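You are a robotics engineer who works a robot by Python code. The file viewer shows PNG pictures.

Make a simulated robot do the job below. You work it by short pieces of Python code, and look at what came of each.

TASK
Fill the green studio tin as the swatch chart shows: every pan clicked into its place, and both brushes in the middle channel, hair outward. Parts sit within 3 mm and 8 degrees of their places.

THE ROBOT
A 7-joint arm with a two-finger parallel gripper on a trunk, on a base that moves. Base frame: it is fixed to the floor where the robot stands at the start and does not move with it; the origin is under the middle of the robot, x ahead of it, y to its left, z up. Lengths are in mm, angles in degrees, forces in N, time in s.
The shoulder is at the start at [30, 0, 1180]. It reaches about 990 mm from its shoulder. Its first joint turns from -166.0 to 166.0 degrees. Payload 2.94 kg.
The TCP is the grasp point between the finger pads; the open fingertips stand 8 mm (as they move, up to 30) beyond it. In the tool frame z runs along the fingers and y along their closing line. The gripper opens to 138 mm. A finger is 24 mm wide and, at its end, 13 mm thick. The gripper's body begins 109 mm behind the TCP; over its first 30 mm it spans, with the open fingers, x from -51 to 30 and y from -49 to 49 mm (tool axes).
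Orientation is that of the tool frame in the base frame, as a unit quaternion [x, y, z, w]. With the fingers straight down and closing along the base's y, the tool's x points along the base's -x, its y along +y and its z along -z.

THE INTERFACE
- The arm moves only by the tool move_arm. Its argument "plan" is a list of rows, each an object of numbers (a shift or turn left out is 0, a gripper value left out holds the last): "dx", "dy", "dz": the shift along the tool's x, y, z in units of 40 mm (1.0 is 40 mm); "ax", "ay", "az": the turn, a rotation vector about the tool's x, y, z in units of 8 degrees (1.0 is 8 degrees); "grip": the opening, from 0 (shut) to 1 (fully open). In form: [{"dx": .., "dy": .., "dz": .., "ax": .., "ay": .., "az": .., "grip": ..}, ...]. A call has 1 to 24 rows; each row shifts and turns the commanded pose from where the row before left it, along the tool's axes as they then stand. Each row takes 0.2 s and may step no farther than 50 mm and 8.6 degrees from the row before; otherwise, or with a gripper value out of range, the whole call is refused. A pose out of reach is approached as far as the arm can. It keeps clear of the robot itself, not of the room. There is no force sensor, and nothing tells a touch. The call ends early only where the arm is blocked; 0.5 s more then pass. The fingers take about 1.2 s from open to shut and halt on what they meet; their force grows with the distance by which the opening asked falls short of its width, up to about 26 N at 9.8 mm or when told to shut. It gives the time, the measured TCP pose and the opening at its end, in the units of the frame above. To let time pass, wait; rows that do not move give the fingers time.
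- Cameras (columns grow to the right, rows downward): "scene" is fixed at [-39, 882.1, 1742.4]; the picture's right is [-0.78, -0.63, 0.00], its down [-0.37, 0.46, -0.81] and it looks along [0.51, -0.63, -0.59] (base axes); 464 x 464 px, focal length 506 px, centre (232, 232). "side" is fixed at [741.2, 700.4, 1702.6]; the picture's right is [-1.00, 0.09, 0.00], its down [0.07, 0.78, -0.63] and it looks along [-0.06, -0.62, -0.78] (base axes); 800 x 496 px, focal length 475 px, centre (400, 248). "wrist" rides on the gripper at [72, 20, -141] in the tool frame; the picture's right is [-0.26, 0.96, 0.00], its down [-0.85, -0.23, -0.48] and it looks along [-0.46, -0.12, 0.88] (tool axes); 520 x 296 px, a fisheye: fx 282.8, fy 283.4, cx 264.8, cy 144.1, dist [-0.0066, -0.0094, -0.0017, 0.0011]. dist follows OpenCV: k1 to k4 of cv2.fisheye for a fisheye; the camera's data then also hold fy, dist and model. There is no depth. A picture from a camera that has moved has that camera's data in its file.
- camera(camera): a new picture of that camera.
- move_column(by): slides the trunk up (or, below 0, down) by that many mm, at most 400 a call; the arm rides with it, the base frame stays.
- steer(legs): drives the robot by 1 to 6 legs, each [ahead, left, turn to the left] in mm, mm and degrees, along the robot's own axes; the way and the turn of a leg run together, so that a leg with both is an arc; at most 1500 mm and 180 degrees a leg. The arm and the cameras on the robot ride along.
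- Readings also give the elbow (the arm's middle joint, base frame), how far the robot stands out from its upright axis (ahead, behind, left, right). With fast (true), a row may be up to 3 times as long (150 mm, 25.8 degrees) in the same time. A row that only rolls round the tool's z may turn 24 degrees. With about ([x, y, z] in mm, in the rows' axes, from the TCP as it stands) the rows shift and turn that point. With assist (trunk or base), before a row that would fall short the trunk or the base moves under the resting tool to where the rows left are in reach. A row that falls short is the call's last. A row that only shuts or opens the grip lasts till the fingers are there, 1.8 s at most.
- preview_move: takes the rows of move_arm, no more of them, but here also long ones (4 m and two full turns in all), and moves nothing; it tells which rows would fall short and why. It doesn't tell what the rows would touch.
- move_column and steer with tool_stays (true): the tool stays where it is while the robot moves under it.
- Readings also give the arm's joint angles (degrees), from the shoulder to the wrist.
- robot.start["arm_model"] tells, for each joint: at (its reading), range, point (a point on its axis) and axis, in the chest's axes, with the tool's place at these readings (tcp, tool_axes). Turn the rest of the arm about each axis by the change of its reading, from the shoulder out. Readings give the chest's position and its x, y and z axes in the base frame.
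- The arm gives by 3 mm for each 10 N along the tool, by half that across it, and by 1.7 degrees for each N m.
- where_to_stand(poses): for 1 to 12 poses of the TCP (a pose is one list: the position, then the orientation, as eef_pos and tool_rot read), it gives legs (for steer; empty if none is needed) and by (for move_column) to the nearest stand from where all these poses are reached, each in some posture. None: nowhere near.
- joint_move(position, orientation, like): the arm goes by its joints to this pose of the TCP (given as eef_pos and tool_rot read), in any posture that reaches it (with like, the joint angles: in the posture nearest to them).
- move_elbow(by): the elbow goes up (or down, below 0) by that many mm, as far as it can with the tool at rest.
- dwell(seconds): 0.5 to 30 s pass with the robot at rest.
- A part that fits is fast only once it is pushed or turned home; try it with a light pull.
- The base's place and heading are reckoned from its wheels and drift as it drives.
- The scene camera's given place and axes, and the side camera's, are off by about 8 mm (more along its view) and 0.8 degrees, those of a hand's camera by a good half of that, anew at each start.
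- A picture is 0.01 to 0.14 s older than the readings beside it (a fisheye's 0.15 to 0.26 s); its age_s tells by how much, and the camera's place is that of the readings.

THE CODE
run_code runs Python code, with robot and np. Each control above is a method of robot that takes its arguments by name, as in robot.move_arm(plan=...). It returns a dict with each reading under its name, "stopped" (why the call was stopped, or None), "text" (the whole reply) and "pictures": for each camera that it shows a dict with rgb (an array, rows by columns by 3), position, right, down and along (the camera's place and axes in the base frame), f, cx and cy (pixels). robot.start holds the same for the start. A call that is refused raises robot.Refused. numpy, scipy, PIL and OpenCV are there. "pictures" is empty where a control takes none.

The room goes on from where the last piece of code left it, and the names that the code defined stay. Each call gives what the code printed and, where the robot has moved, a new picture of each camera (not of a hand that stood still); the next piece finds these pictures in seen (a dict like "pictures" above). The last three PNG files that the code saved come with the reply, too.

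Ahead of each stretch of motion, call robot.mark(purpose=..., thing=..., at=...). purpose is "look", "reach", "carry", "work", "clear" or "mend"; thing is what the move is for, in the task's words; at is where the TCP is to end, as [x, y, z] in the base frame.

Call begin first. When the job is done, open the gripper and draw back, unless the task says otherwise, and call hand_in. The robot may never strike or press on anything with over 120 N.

Request:
begin()

```text
The code runs in /workdir/runs/start0.
clock: 0.0
eef_pos: [290.5, -275.7, 1087.2]
tool_rot: [0.0, 1.0, -0.001, 0.0]
opening: 138.1
joint angles: [3.5, 9.0, -46.5, 118.9, 8.0, 55.1, -54.3]
elbow: [111.6, -29.9, 1533.3]
trunk travel left (down, up): [-400.0, 54.0]
robot x, y, heading: [0.2, -0.2, 0.1]
stands out: [342.0, 283.0, 283.0, 369.0]
chest position: [0.0, 0.4, 1179.2]
chest axes: [[1.0, 0.0, 0.0], [0.0, 1.0, 0.0], [0.0, 0.0, 1.0]]
at 0 s; pictures: scene, wrist, side
```

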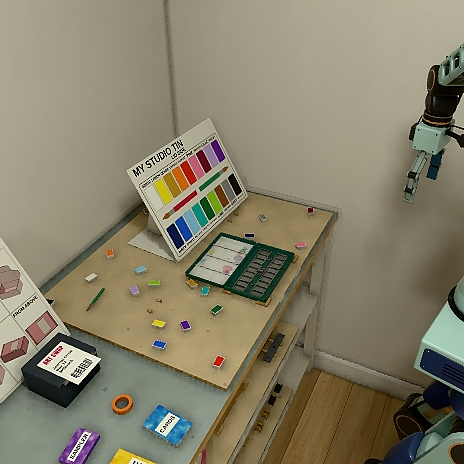

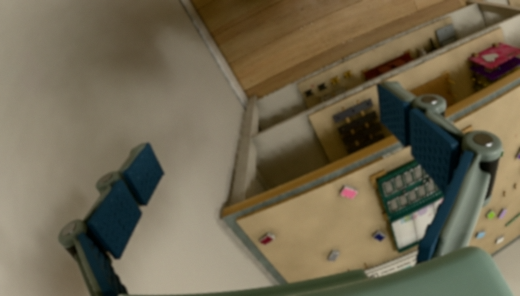

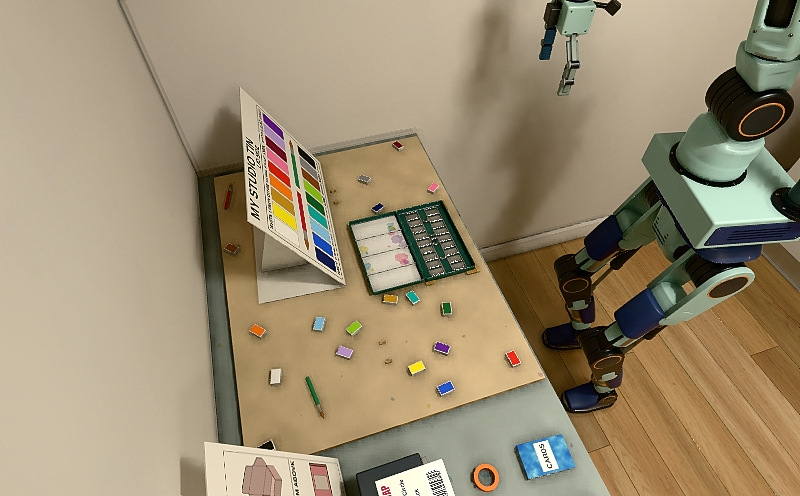

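```python
import numpy as np, cv2
from PIL import Image
print(robot.start.keys())
for k,v in robot.start.items():
    if k not in('pictures',): print(k, v)
for k,p in robot.start['pictures'].items():
    print(k,{a:(b if a!='rgb' else b.shape) for a,b in p.items()})
def crop(img,x0,y0,x1,y1,s,name):
    im=Image.fromarray(img).crop((x0,y0,x1,y1)).resize((int((x1-x0)*s),int((y1-y0)*s)),Image.LANCZOS); im.save(name)
P=robot.start['pictures']
crop(P['scene']['rgb'],110,105,270,265,6,'a.png')
crop(P['side']['rgb'],190,70,560,460,3,'b.png')
crop(P['scene']['rgb'],0,180,350,464,3,'c.png')
```

```text
dict_keys(['stopped', 'text', 'clock', 'eef_pos', 'tool_rot', 'opening', 'joint angles', 'elbow', 'trunk travel left (down, up)', 'robot x, y, heading', 'stands out', 'chest position', 'chest axes', 'pictures', 'arm_model'])
stopped None
text clock: 0.0
eef_pos: [290.5, -275.7, 1087.2]
tool_rot: [0.0, 1.0, -0.001, 0.0]
opening: 138.1
joint angles: [3.5, 9.0, -46.5, 118.9, 8.0, 55.1, -54.3]
elbow: [111.6, -29.9, 1533.3]
trunk travel left (down, up): [-400.0, 54.0]
robot x, y, heading: [0.2, -0.2, 0.1]
stands out: [342.0, 283.0, 283.0, 369.0]
chest position: [0.0, 0.4, 1179.2]
chest axes: [[1.0, 0.0, 0.0], [0.0, 1.0, 0.0], [0.0, 0.0, 1.0]]
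clock 0.0
eef_pos [290.5, -275.7, 1087.2]
tool_rot [0.0, 1.0, -0.001, 0.0]
opening 138.1
joint angles [3.5, 9.0, -46.5, 118.9, 8.0, 55.1, -54.3]
elbow [111.6, -29.9, 1533.3]
trunk travel left (down, up) [-400.0, 54.0]
robot x, y, heading [0.2, -0.2, 0.1]
stands out [342.0, 283.0, 283.0, 369.0]
chest position [0.0, 0.4, 1179.2]
chest axes [[1.0, 0.0, 0.0], [0.0, 1.0, 0.0], [0.0, 0.0, 1.0]]
arm_model {'at': [3.54, 9.03, -46.49, 118.95, 7.99, 55.07, -54.27], 'range': [[-164.0, 164.0], [-84.0, 118.0], [-147.0, 147.0], [2.0, 147.0], [-164.0, 164.0], [-115.0, 115.0], [-172.0, 172.0]], 'point': [[30.0, 0.0, -140.0], [30.0, 0.0, 0.0], [46.9, -1.1, 106.7], [108.1, -29.7, 351.8], [176.9, -117.2, 315.5], [290.8, -275.6, 179.2], [290.8, -275.6, 109.2]], 'axis': [[0.0, 0.0, -1.0], [0.0618, 0.9981, 0.0], [0.1567, -0.0097, 0.9876], [0.7575, 0.6429, -0.1139], [0.4787, -0.6655, -0.5726], [0.8118, 0.5839, 0.0], [0.0, 0.0001, -1.0]], 'slides': [False, False, False, False, False, False, False], 'tcp': [290.8, -275.6, -92.8], 'tool_axes': [[-1.0, 0.0001, 0.0], [0.0001, 1.0, 0.0001], [0.0, 0.0001, -1.0]]}
scene {'position': array([ -39. ,  882.1, 1742.4]), 'right': array([-0.7762, -0.6305,  0.    ]), 'down': array([-0.3711,  0.4569, -0.8084]), 'along': array([ 0.5097, -0.6275, -0.5886]), 'f': 505.5, 'cx': 232.0, 'cy': 232.0, 'age_s': 0.091, 'rgb': (464, 464, 3)}
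wrist {'position': array([ 218.2, -254.9, 1227.7]), 'right': array([0.2629, 0.9648, 0.0014]), 'down': array([ 0.8485, -0.2318,  0.4758]), 'along': array([ 0.4594, -0.1239, -0.8795]), 'f': 282.8, 'cx': 264.8, 'cy': 144.1, 'fy': 283.4, 'dist': array([-0.0066, -0.0094, -0.0017,  0.0011]), 'model': 'fisheye', 'age_s': 0.158, 'rgb': (296, 520, 3)}
side {'position': array([ 741.2,  700.4, 1702.6]), 'right': array([-0.9957,  0.0928,  0.    ]), 'down': array([ 0.0724,  0.7767, -0.6257]), 'along': array([-0.0581, -0.623 , -0.78  ]), 'f': 475.1, 'cx': 400.0, 'cy': 248.0, 'age_s': 0.108, 'rgb': (496, 800, 3)}
at 0 s; pictures: a.png, b.png, c.png
```

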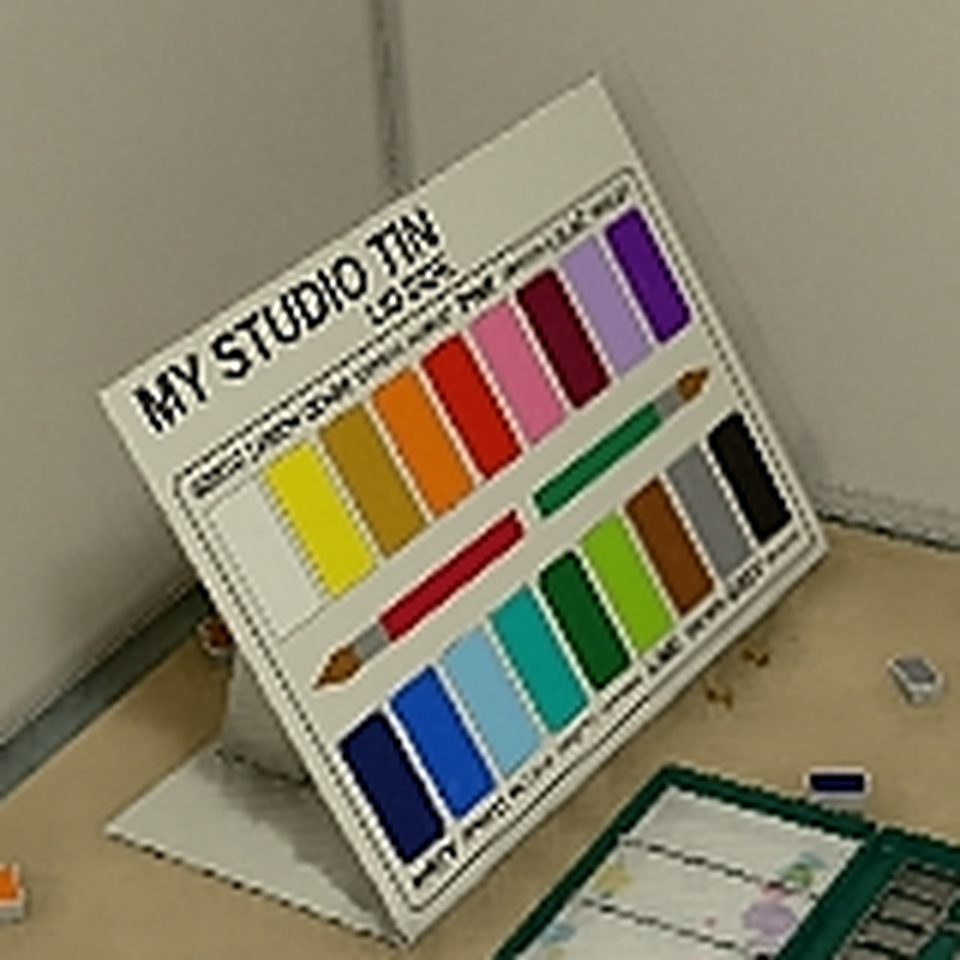

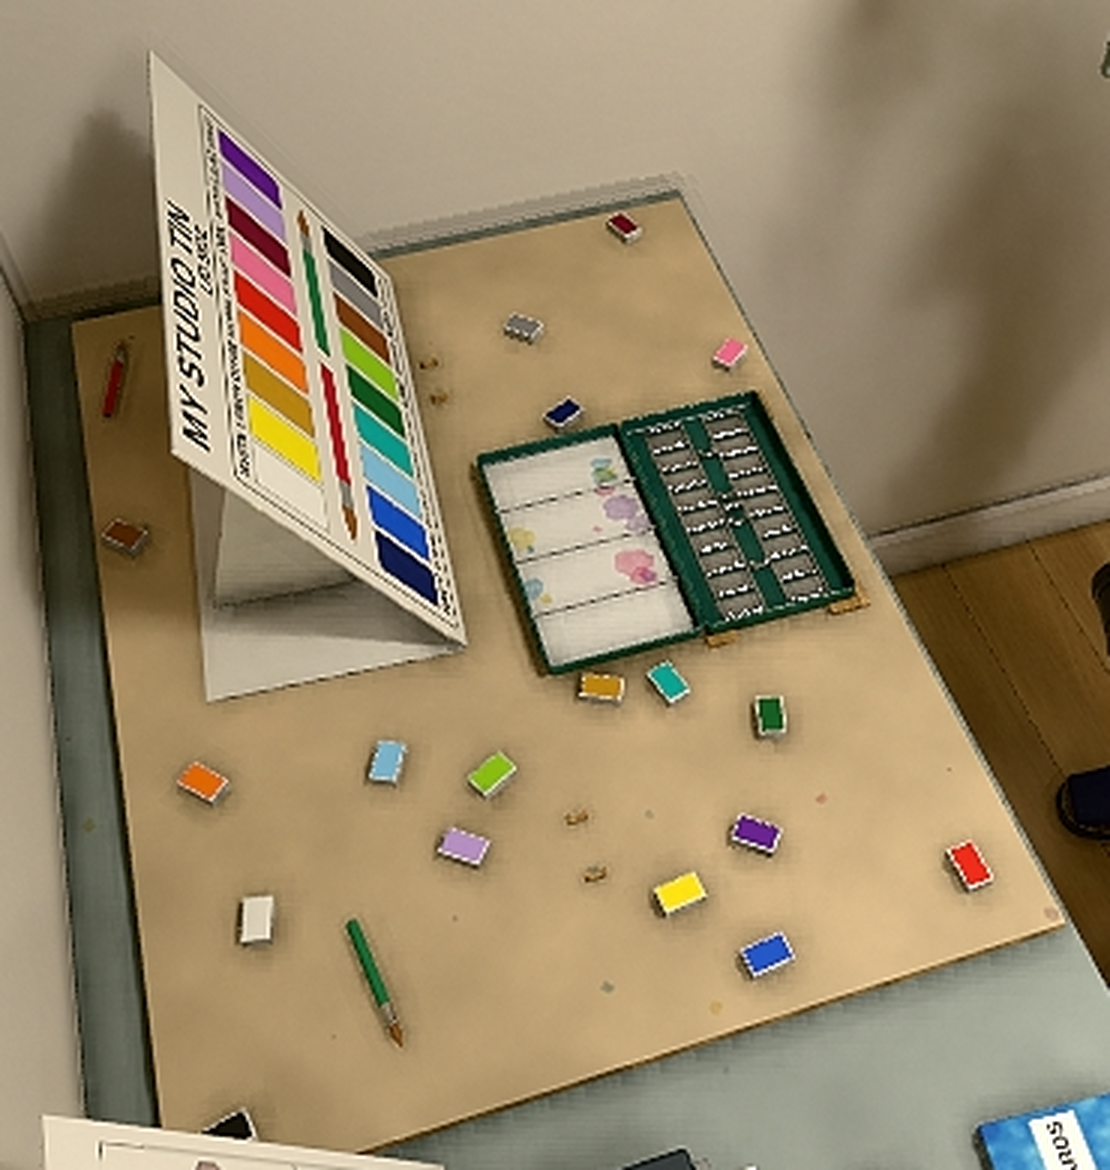

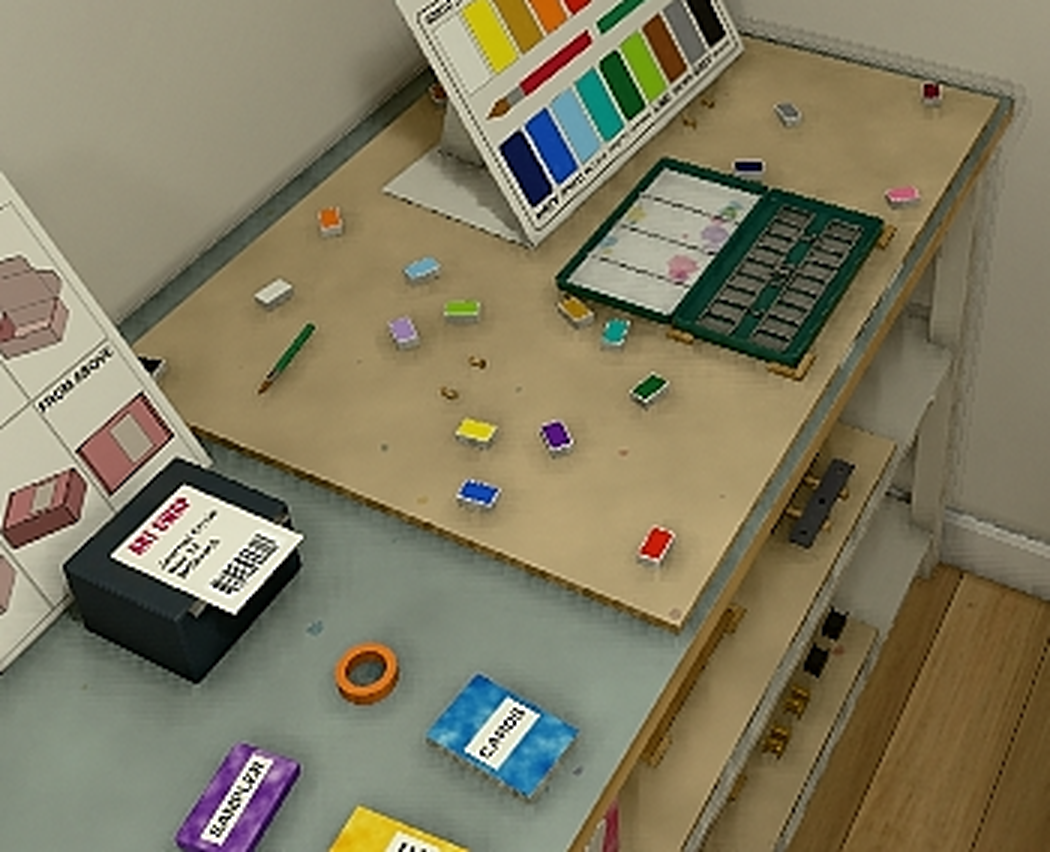

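```python
def ray(cam,u,v):
    if cam.get('model')=='fisheye':
        K=np.array([[cam['f'],0,cam['cx']],[0,cam['fy'],cam['cy']],[0,0,1]])
        xy=cv2.fisheye.undistortPoints(np.array([[[u,v]]],float),K,np.array(cam['dist'],float).reshape(4,1))[0,0]
    else:
        xy=[(u-cam['cx'])/cam['f'],(v-cam['cy'])/cam['f']]
    d=np.array(cam['along'])+xy[0]*np.array(cam['right'])+xy[1]*np.array(cam['down'])
    return np.array(cam['position'],float),d/np.linalg.norm(d)
def proj(cam,X):
    X=np.atleast_2d(np.array(X,float))-cam['position']
    x=X@cam['right'];y=X@cam['down'];z=X@cam['along']
    if cam.get('model')=='fisheye':
        r=np.hypot(x,y);th=np.arctan2(r,z);k=cam['dist']
        td=th*(1+k[0]*th**2+k[1]*th**4+k[2]*th**6+k[3]*th**8)
        s=td/np.maximum(r,1e-9)
        return np.stack([cam['cx']+cam['f']*x*s,cam['cy']+cam['fy']*y*s],1)
    return np.stack([cam['cx']+cam['f']*x/z,cam['cy']+cam['f']*y/z],1)
def tri(rs):
    A=np.zeros((3,3));b=np.zeros(3)
    for o,d in rs:
        M=np.eye(3)-np.outer(d,d);A+=M;b+=M@o
    X=np.linalg.solve(A,b)
    return X,[np.linalg.norm((np.eye(3)-np.outer(d,d))@(X-o)) for o,d in rs]
def onz(cam,u,v,z):
    o,d=ray(cam,u,v);return o+d*(z-o[2])/d[2]
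sideb={'crimson':(623,224),'grey':(523,325),'pink':(729,351),'navy':(563,410),'ochre':(601,685),'teal':(668,680),'green':(769,713),'orange':(203,779),'sky':(387,760),'lime':(492,772),'lilac':(464,844),'violet':(756,831),'lemon':(680,890),'red':(969,863),'blue':(767,953),'white':(256,917),'brown':(125,533)}
scenec={'crimson':(932,91),'grey':(788,111),'pink':(902,193),'navy':(748,165),'ochre':(575,308),'teal':(616,330),'green':(650,385),'orange':(330,217),'sky':(422,266),'lime':(462,307),'lilac':(403,329),'violet':(556,434),'lemon':(477,429),'red':(657,543),'blue':(479,491),'white':(273,290)}
S=P['side'];C=P['scene']
for k in scenec:
    a=sideb[k];b=scenec[k]
    X,e=tri([ray(S,190+a[0]/3,70+a[1]/3),ray(C,b[0]/3,180+b[1]/3)])
    print(k,X.round(1),np.round(e,1))
crop(P['side']['rgb'],335,185,495,315,7,'a.png')
crop(P['scene']['rgb'],175,220,305,315,8,'b.png')
crop(P['wrist']['rgb'],220,100,520,296,4,'c.png')
```

```text
crimson [ 646.8 -386.6  809.1] [7.9 7.9]
grey [ 749.8 -255.8  807. ] [8. 8.]
pink [ 568.8 -203.3  810.6] [6.7 6.7]
navy [ 720.5 -145.2  809.2] [7.3 7.3]
ochre [710.2 131.8 805.6] [5.5 5.5]
teal [660.2 131.7 806.4] [4.8 4.8]
green [589.9 166.9 807.1] [4.4 4.4]
orange [998.4 181.1 799.6] [6.1 6.1]
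sky [867.8 177.9 801.9] [5. 5.]
lime [793.1 196.2 804.3] [5.2 5.2]
lilac [814.2 249.8 802.8] [5.4 5.4]
violet [613.4 260.1 807. ] [4.8 4.8]
lemon [670.3 297.  805. ] [4.4 4.4]
red [472.9 296.  807.4] [3.6 3.6]
blue [618.8 345.5 806.2] [3.6 3.6]
white [954.  287.8 798.3] [5.3 5.3]
at 0 s; pictures: a.png, b.png, c.png
```

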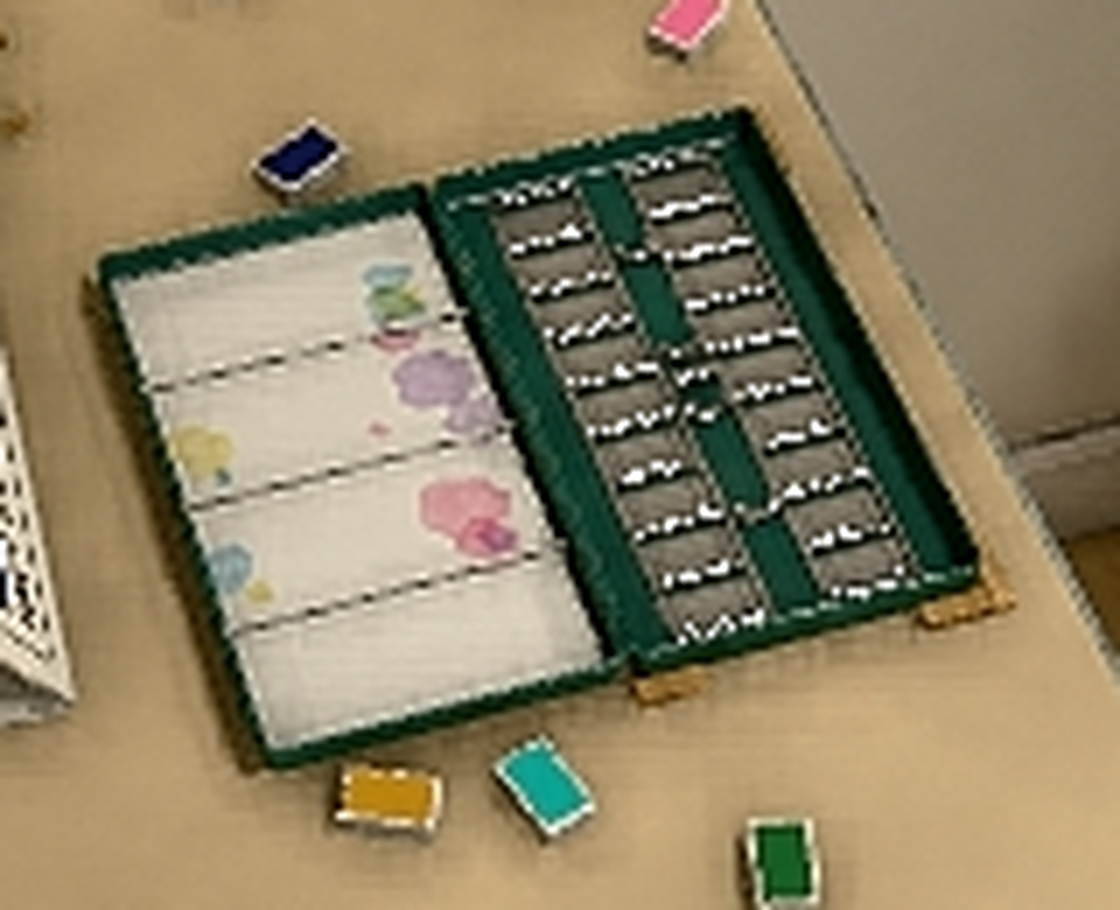

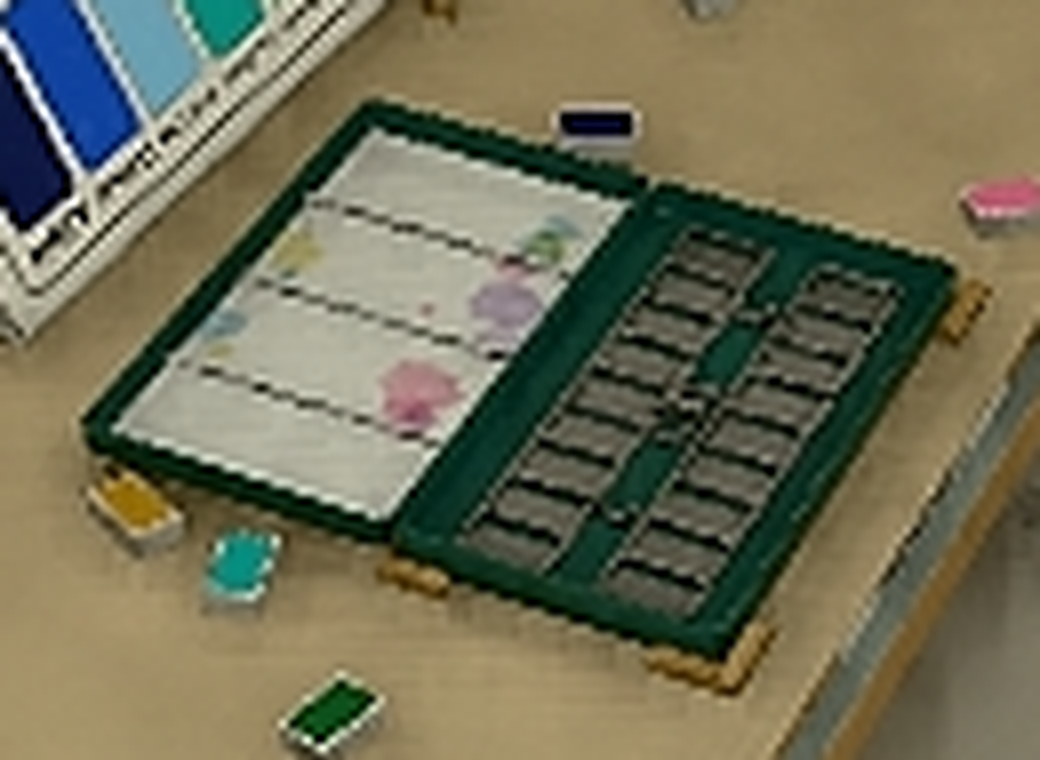

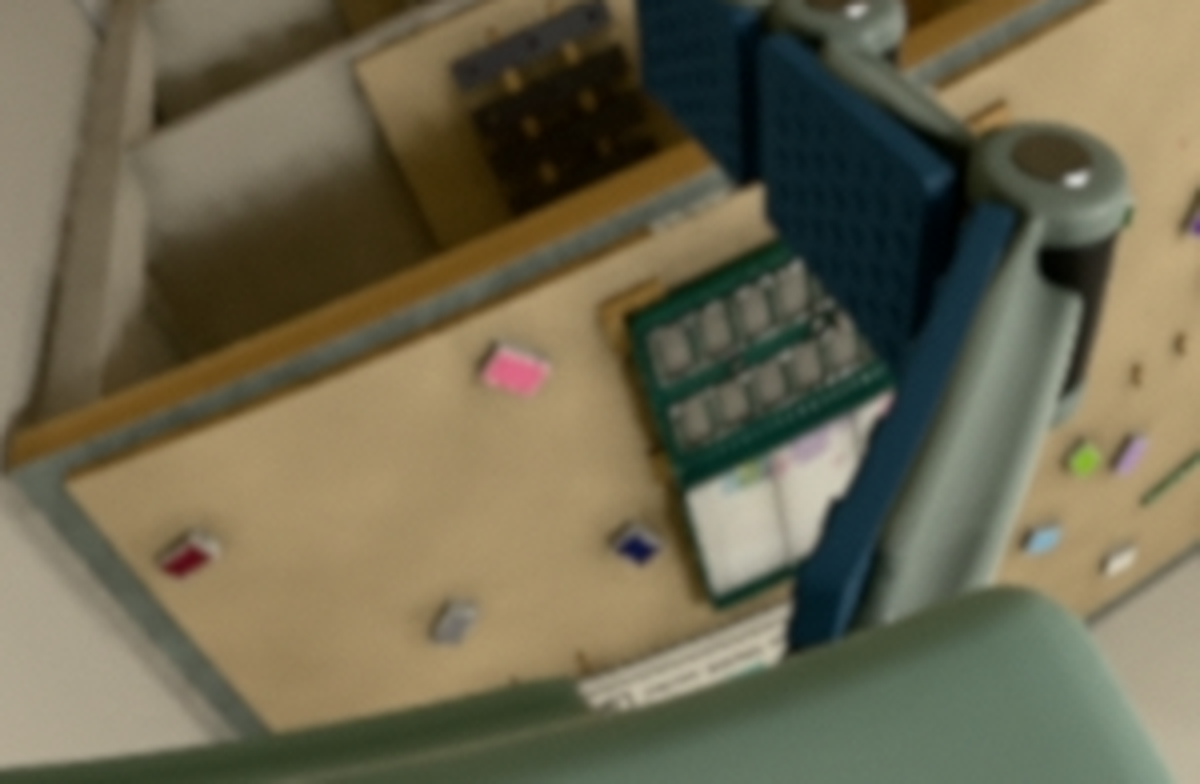

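```python
def ortho(cam,x0,x1,y0,y1,z,s,img=None,interp=cv2.INTER_CUBIC):
    # picture: up=+x, left=+y
    H=int((x1-x0)*s);W=int((y1-y0)*s)
    xs=x1-(np.arange(H)+.5)/s; ys=y1-(np.arange(W)+.5)/s
    Yg,Xg=np.meshgrid(ys,xs)
    uv=proj(cam,np.stack([Xg.ravel(),Yg.ravel(),np.full(Xg.size,z)],1)).astype(np.float32)
    return cv2.remap(cam['rgb'] if img is None else img,uv[:,0].reshape(H,W),uv[:,1].reshape(H,W),interp)
def grid(im,x0,x1,y0,y1,s,step=100):
    im=im.copy()
    for x in range(int(np.ceil(x0/step))*step,int(x1),step):
        r=int((x1-x)*s);cv2.line(im,(0,r),(im.shape[1],r),(0,0,255),1);cv2.putText(im,str(x),(2,r-2),0,.4,(0,0,255),1)
    for y in range(int(np.ceil(y0/step))*step,int(y1),step):
        c=int((y1-y)*s);cv2.line(im,(c,0),(c,im.shape[0]),(0,0,255),1);cv2.putText(im,str(y),(c+2,12),0,.4,(0,0,255),1)
    return im
for cam,n in((S,'a'),(C,'b')):
    Image.fromarray(grid(ortho(cam,350,1250,-500,600,805,1.1),350,1250,-500,600,1.1)).save(n+'.png')
```

```text
at 0 s; pictures: a.png, b.png
```

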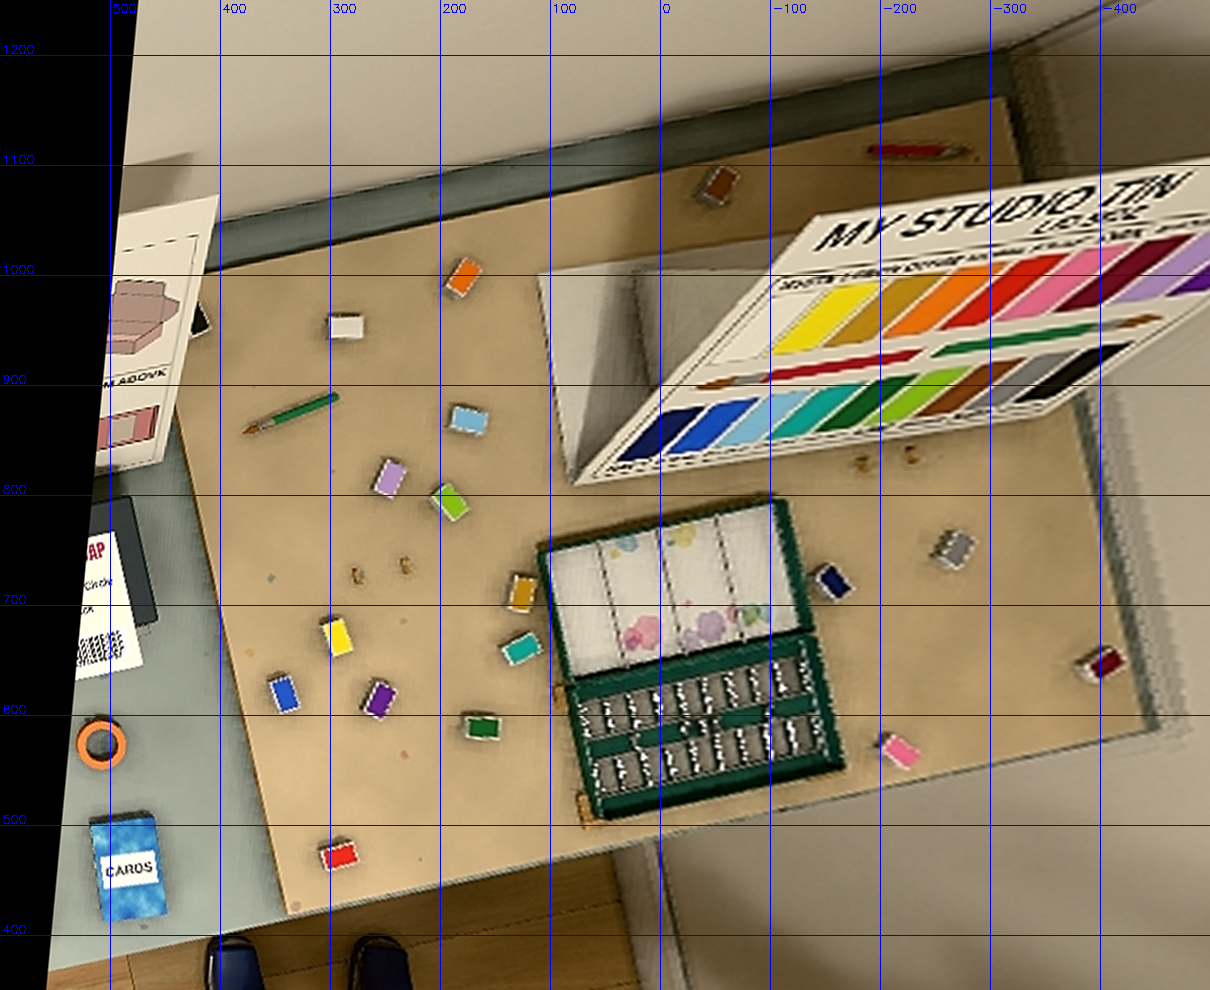

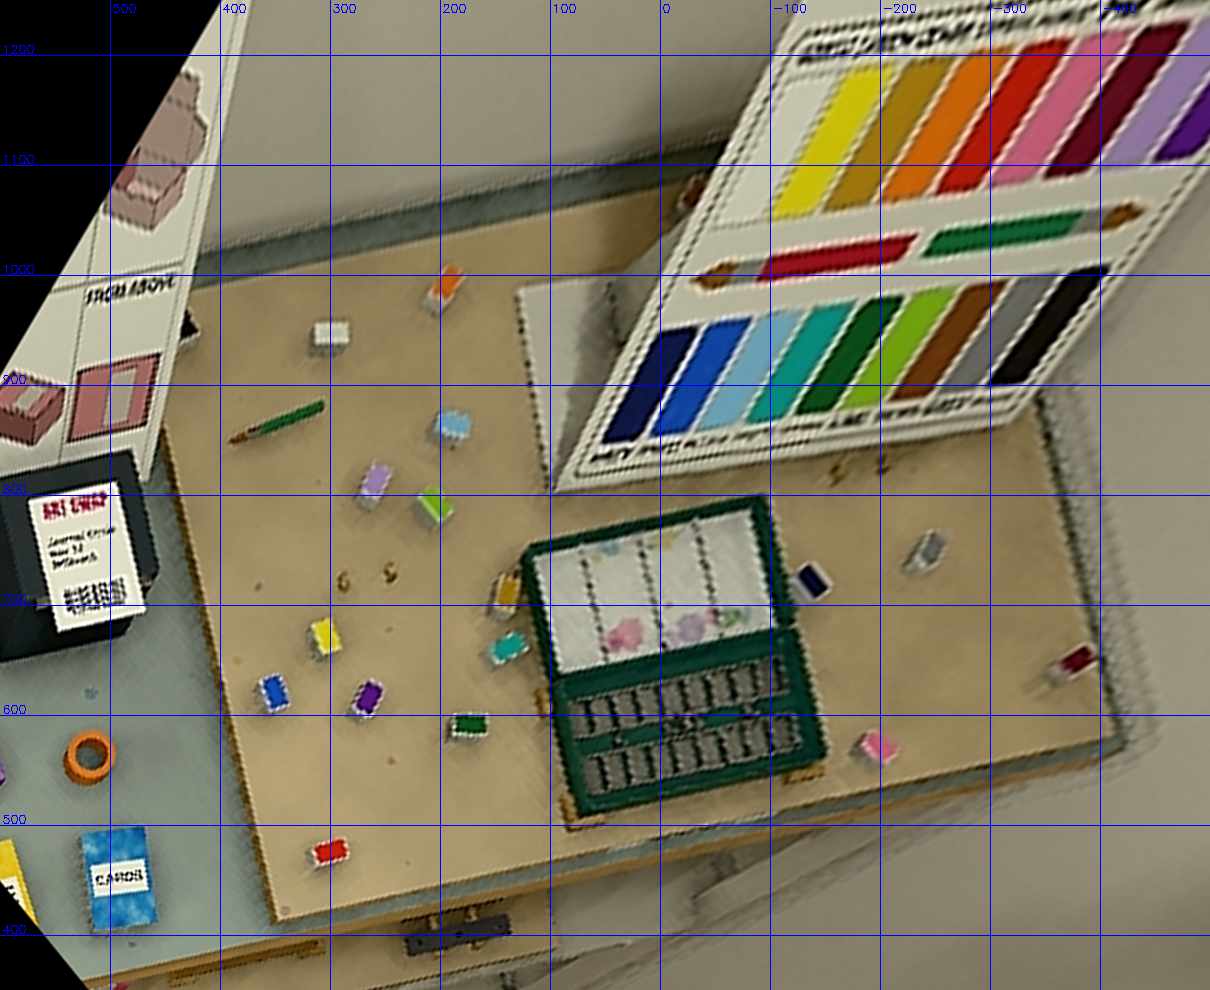

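```python
def sb(a): return ray(S,190+a[0]/3,70+a[1]/3)
def ca(a): return ray(C,110+a[0]/6,105+a[1]/6)
def cc(a): return ray(C,a[0]/3,180+a[1]/3)
th=np.radians(11.9)
def uv(X): return np.array([X[0]*np.cos(th)+X[1]*np.sin(th),-X[0]*np.sin(th)+X[1]*np.cos(th),X[2]]).round(0)
for n,a,b in (('TL',(172,455),(98,395)),('TR',(150,50),(597,72)),('BL',(466,645),(410,945)),('BR',(389,272),(828,550)),('baseback',(207,699),(105,830))):
    X,e=tri([sb(a),ca(b)]);print(n,X.round(0),uv(X),np.round(e,1))
for n,a,b in (('boardFL',(1063,922),(682,622)),('boardFR',(680,196),(998,100))):
    X,e=tri([sb(a),cc(b)]);print(n,X.round(0),uv(X),np.round(e,1))
for n,p in (('footR tip',(543,338)),('footL tip',(563,402)),('footL heel',(615,400))):
    print(n,onz(S,*p,20).round(0))
for n,a in (('brown',(125,533)),('redbrush end',(108,417)),('redbrush tip',(126,340)),('wallcorner',(24,322)),('wall left',(84,1115)),('tabFR',(680,190)),('black',(232,1128))):
    o,d=sb(a);X=o+d*(797-o[2])/d[2];print(n,X.round(0),uv(X))
crop(S['rgb'],500,0,800,496,2.5,'a.png')
crop(C['rgb'],330,0,464,464,2.5,'b.png')
crop(S['rgb'],190,400,620,496,3,'c.png')
q=[0,1,0,0]
print(robot.where_to_stand(poses=[[1080,-50,805]+q]))
print(robot.where_to_stand(poses=[[1110,-235,805]+q]))
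print(robot.where_to_stand(poses=[[1110,-235,805]+q,[590,-40,805]+q]))
```

```text
TL [ 963.  107. 1059.] [ 965.  -94. 1059.] [5.4 5.4]
TR [1021. -309. 1067.] [ 935. -513. 1067.] [9.2 9.2]
BL [810.  81. 795.] [809. -87. 795.] [6.9 6.9]
BR [ 872. -339.  802.] [ 784. -511.  802.] [12.5 12.5]
baseback [1005.  107.  788.] [1005. -102.  788.] [7.1 7.1]
boardFL [417. 336. 796.] [477. 243. 796.] [1.5 1.5]
boardFR [ 586. -430.  802.] [ 485. -542.  802.] [9.7 9.7]
footR tip [  97. -138.   20.]
footL tip [ 97. 119.  20.]
footL heel [-92. 130.  20.]
brown [1083.  -62.  797.] [1047. -284.  797.]
redbrush end [1115. -195.  797.] [1051. -421.  797.]
redbrush tip [1112. -292.  797.] [1027. -515.  797.]
wallcorner [1209. -325.  797.] [1115. -567.  797.]
wall left [1050.  401.  797.] [1110.  176.  797.]
tabFR [ 582. -462.  797.] [ 474. -572.  797.]
black [959. 417. 797.] [1024.  211.  797.]
{'stopped': None, 'text': 'legs: None\nby: None', 'legs': None, 'by': None, 'pictures': {}}
{'stopped': None, 'text': 'legs: None\nby: None', 'legs': None, 'by': None, 'pictures': {}}
{'stopped': None, 'text': 'legs: None\nby: None', 'legs': None, 'by': None, 'pictures': {}}
at 0 s; pictures: scene, wrist, side, a.png, b.png, c.png
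```

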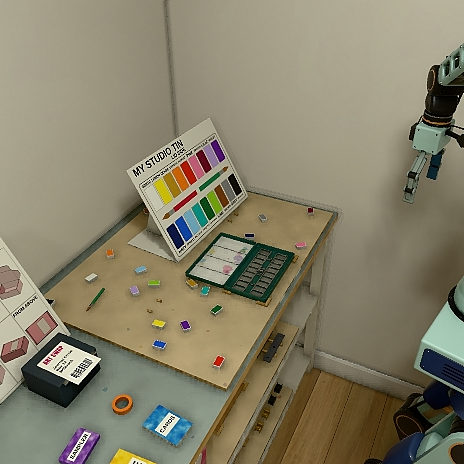

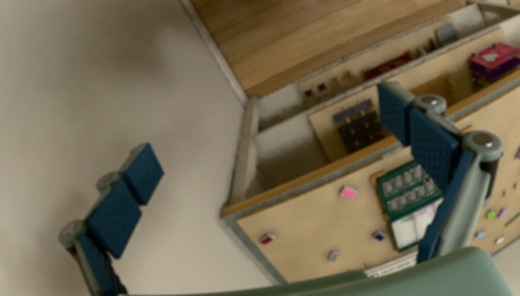

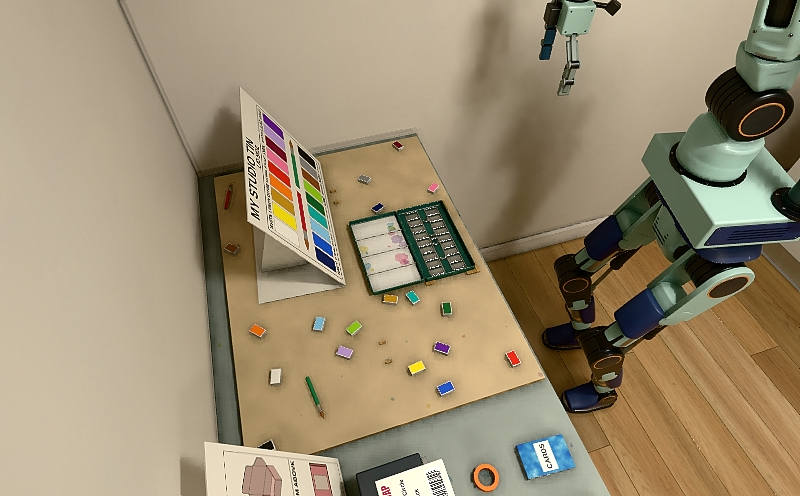

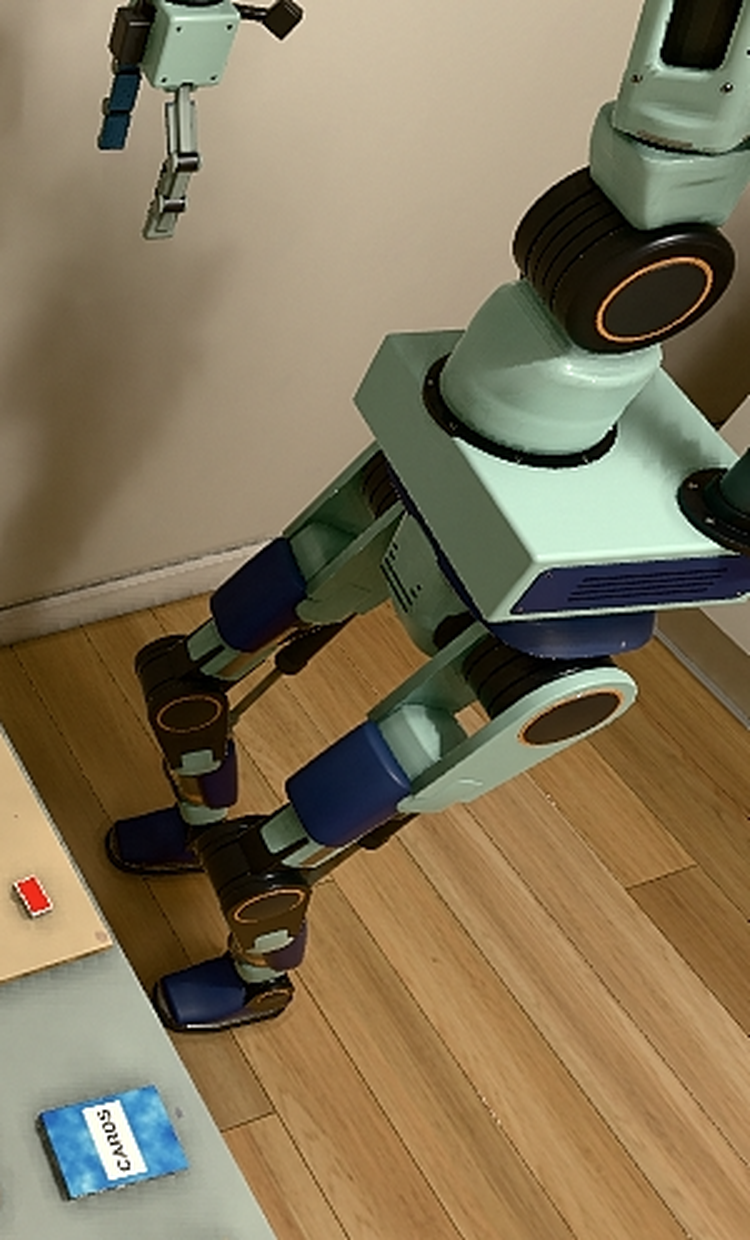

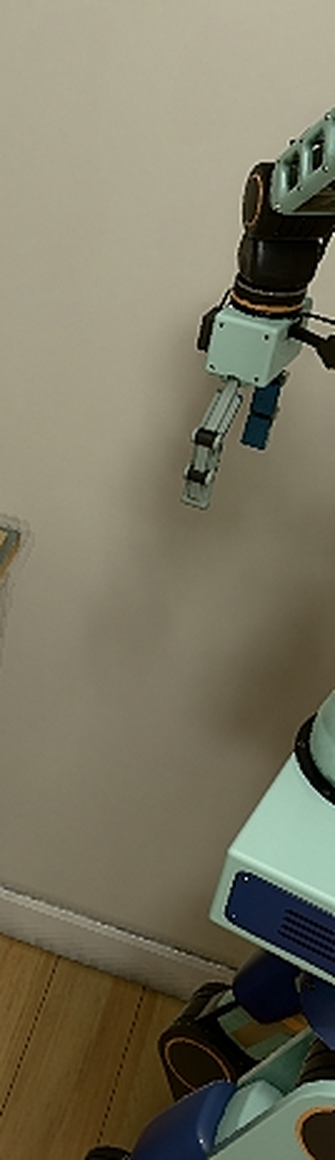

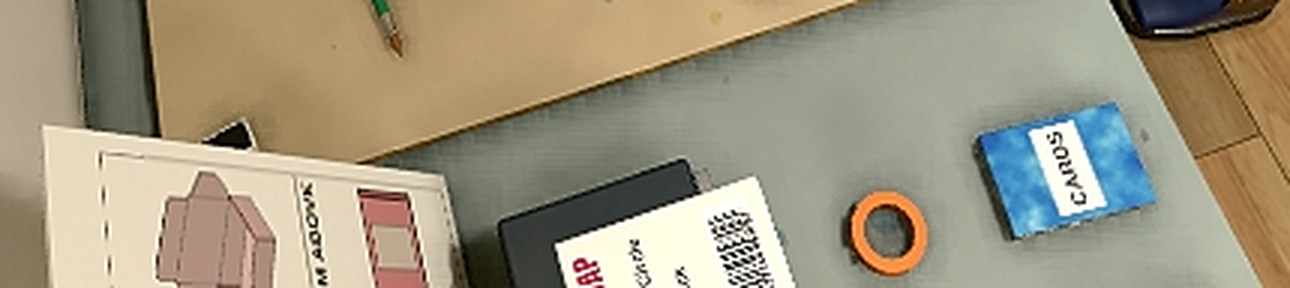

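```python
from scipy.spatial.transform import Rotation as Rot
def Rdown(yaw,tilt=0,tdir=None):
    # yaw about base z from start orientation; lean: fingers point toward heading tdir by tilt
    R=Rot.from_euler('z',yaw,degrees=True)*Rot.from_quat([0,1,0,0])
    if tilt:
        a=np.radians(tdir); R=Rot.from_rotvec(np.radians(tilt)*np.array([np.sin(a),-np.cos(a),0]))*R
    return R
print(Rdown(0,30,0).as_matrix().round(2))
def XY(u,v): return np.array([u*np.cos(th)-v*np.sin(th),u*np.sin(th)+v*np.cos(th)])
for u in (700,800,850,900,950,1000,1050):
    for tilt in (0,20,35):
        r=robot.where_to_stand(poses=[list(map(float,XY(u,-100)))+[805]+list(map(float,Rdown(12,tilt,12).as_quat()))])
        print(u,tilt,r['legs'],r['by'])
```

```text
[[-0.87  0.    0.5 ]
 [ 0.    1.    0.  ]
 [-0.5   0.   -0.87]]
700 0 [[150.0, 0.0, 0.0]] 0.0
700 20 [[75.0, 0.0, 0.0]] 0.0
700 35 [] 0.0
800 0 [[225.0, -150.0, 0.0]] -100.0
800 20 [[150.0, 0.0, 0.0]] 0.0
800 35 [[75.0, 0.0, 0.0]] 0.0
850 0 [[225.0, -150.0, 0.0]] -100.0
850 20 [[225.0, -150.0, 0.0]] 0.0
850 35 [[150.0, 0.0, 0.0]] 0.0
900 0 None None
900 20 [[225.0, -150.0, 0.0]] -100.0
900 35 [[150.0, 75.0, 0.0]] -100.0
950 0 None None
950 20 [[225.0, -150.0, 0.0]] -100.0
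950 35 [[225.0, -150.0, 0.0]] -100.0
1000 0 None None
1000 20 None None
1000 35 [[225.0, -150.0, 0.0]] -100.0
1050 0 None None
1050 20 None None
1050 35 None None
at 0 s; pictures: scene, wrist, side
```

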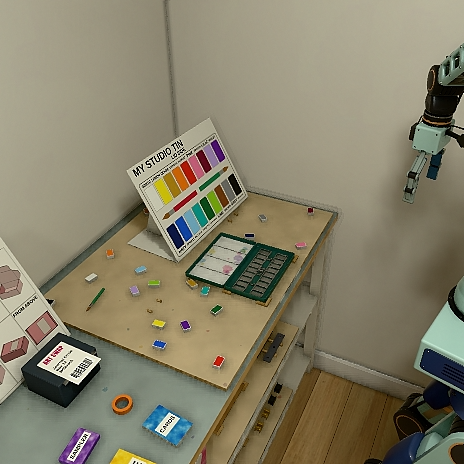

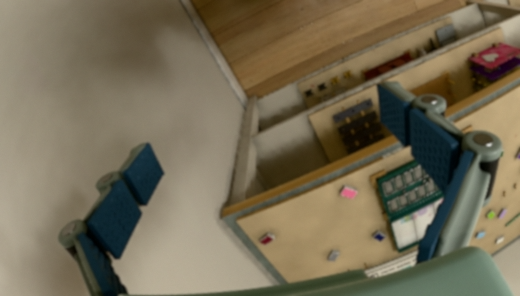

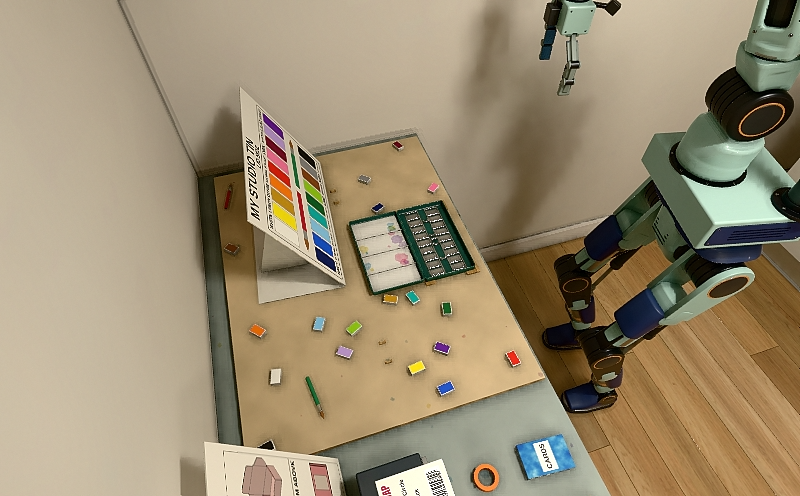

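```python
import time
t=time.time()
def wts(u,v,z,R):
    r=robot.where_to_stand(poses=[list(map(float,XY(u,v)))+[z]+list(map(float,R.as_quat()))])
    return r['legs'],r['by']
for v in (-450,-300,0,150,300,450):
    for u in (860,880,900,920):
        l,b=wts(u,v,900,Rdown(12))
        print(u,v,l,b, None if not l else uv([l[0][0],l[0][1],0]))
print(time.time()-t)
for v in (-900,-1000,-1100):
    l,b=wts(0,v,900,Rdown(12));print(v,l,b, None if not l else uv([l[0][0],l[0][1],0]))
crop(S['rgb'],205,160,365,320,6,'a.png')
crop(C['rgb'],110,180,200,270,10,'b.png')
```

```text
860 -450 None None None
880 -450 None None None
900 -450 None None None
920 -450 None None None
860 -300 [[225.0, -150.0, 0.0]] 0.0 [ 189. -193.    0.]
880 -300 [[225.0, -150.0, 0.0]] 0.0 [ 189. -193.    0.]
900 -300 None None None
920 -300 None None None
860 0 [[150.0, 150.0, 0.0]] 0.0 [178. 116.   0.]
880 0 None None None
900 0 None None None
920 0 None None None
860 150 [[150.0, 150.0, 0.0]] 0.0 [178. 116.   0.]
880 150 [[150.0, 150.0, 0.0]] 0.0 [178. 116.   0.]
900 150 None None None
920 150 None None None
860 300 [[150.0, 150.0, 0.0], [0.0, 0.0, 15.0]] 0.0 [178. 116.   0.]
880 300 None None None
900 300 None None None
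920 300 None None None
860 450 [[75.0, 525.0, 0.0]] 0.0 [182. 498.   0.]
880 450 [[75.0, 525.0, 0.0]] 0.0 [182. 498.   0.]
900 450 None None None
920 450 None None None
12.527262926101685
-900 [[150.0, -225.0, 0.0]] 0.0 [ 100. -251.    0.]
-1000 None None None
-1100 None None None
at 0 s; pictures: scene, wrist, side, a.png, b.png
```

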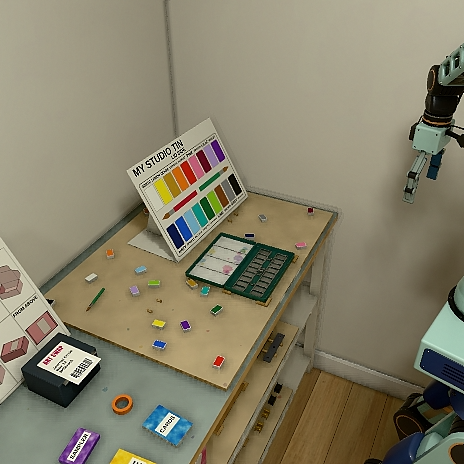

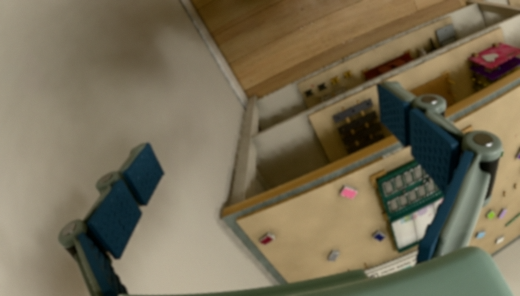

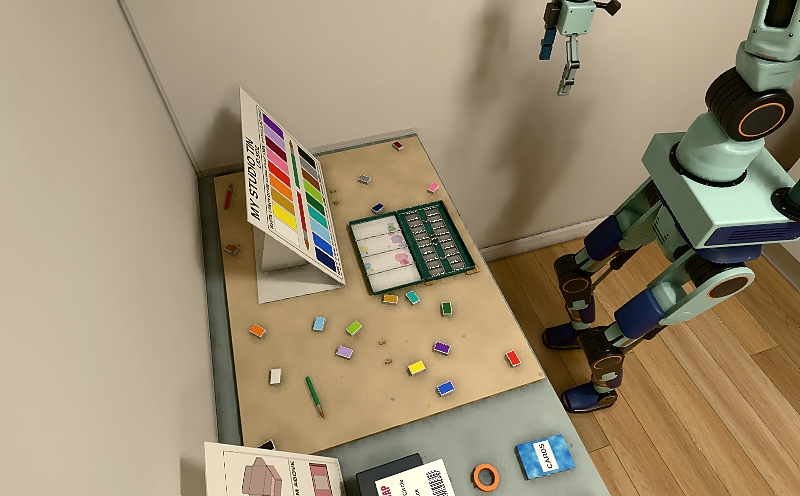

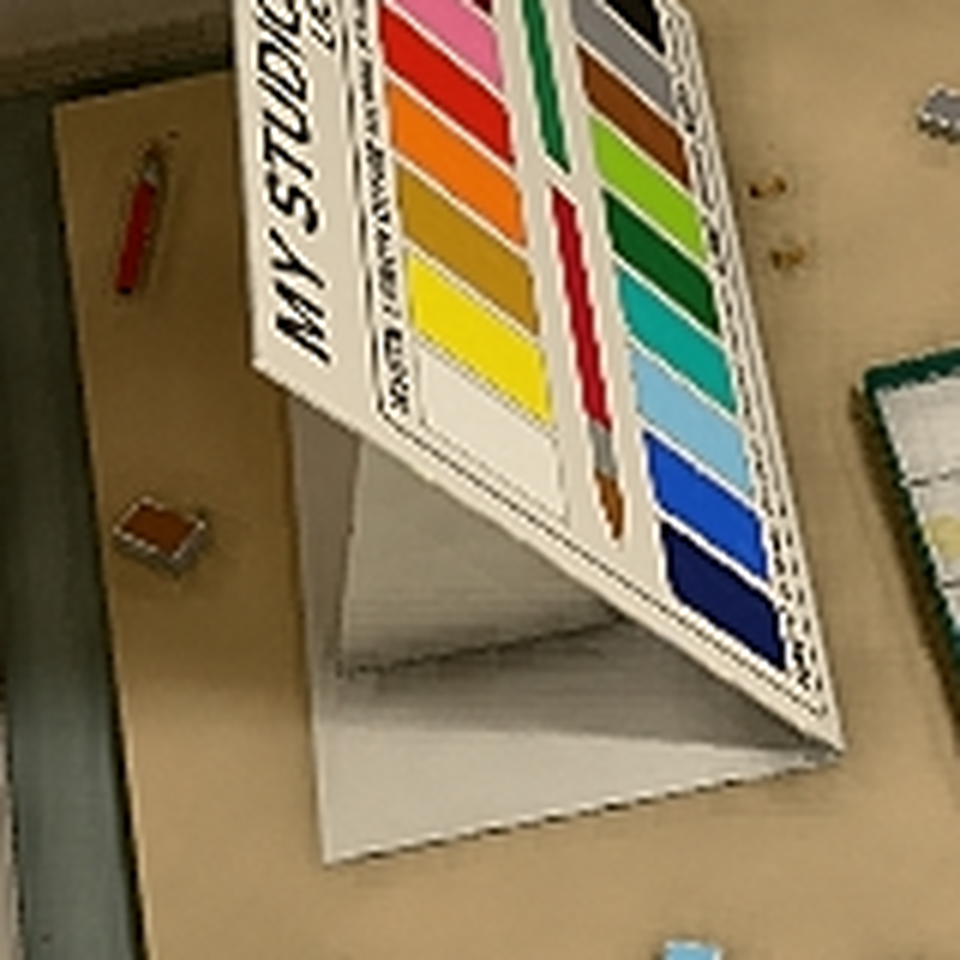

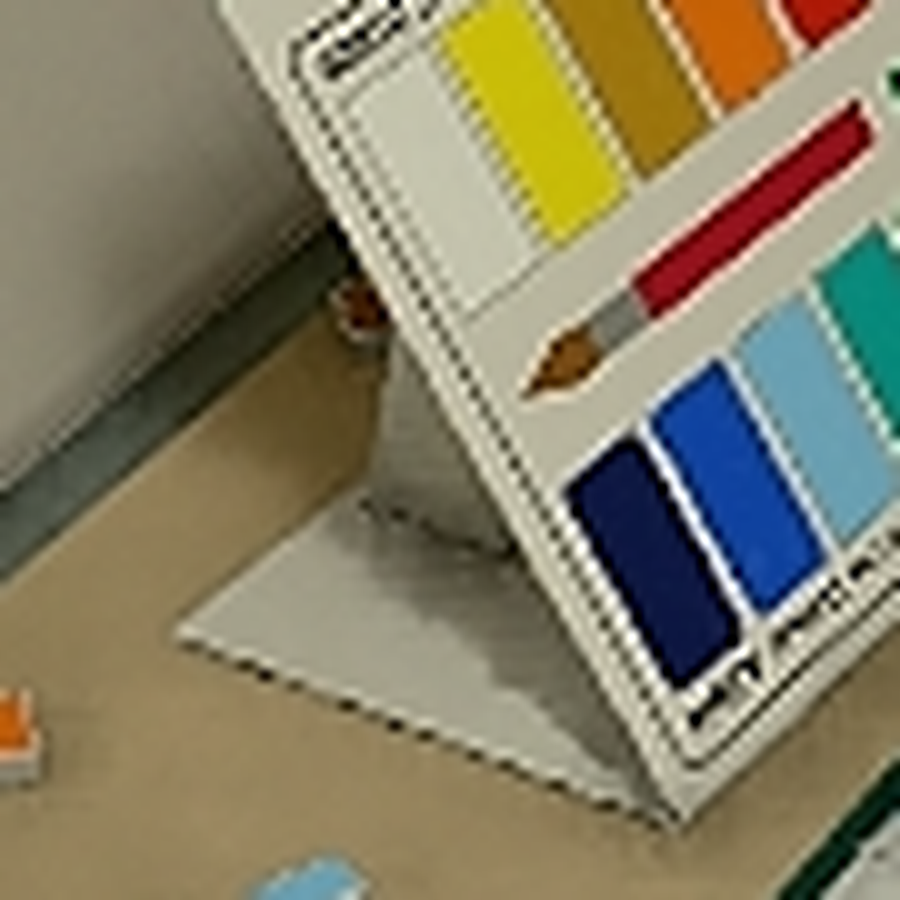

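```python
import pickle
LOG=[]   # wrist pictures with poses
last=robot.start
def pose(r): return np.array(r['eef_pos'],float),Rot.from_quat(r['tool_rot'])
def show(r):
    print({k:r[k] for k in ('stopped','clock','eef_pos','tool_rot','opening','joint angles','robot x, y, heading','chest position') if k in r})
LOG.append(dict(tag='start',cam=P['wrist'],p=pose(last)[0],R=pose(last)[1],op=last['opening'],stand=0))
robot.mark(purpose='reach',thing='pans and studio tin',at=[458,-209,1087])
r=robot.steer(legs=[[168,66,0]])
print(r['text']); last=r
print(r['pictures'].keys())
```

```text
clock: 1.8
eef_pos: [456.7, -207.1, 1086.7]
tool_rot: [-0.002, 1.0, -0.001, 0.0]
opening: 138.1
joint angles: [3.5, 9.0, -46.5, 118.9, 8.0, 55.1, -54.3]
elbow: [270.8, 37.5, 1530.6]
trunk travel left (down, up): [-400.0, 54.0]
robot x, y, heading: [163.6, 67.4, 0.1]
stands out: [342.0, 283.0, 283.0, 369.0]
chest position: [165.4, 66.5, 1179.5]
chest axes: [[1.0, 0.0028, -0.0003], [-0.0028, 1.0, -0.0001], [0.0003, 0.0001, 1.0]]
dict_keys([])
at 2 s; pictures: scene, wrist, side
```

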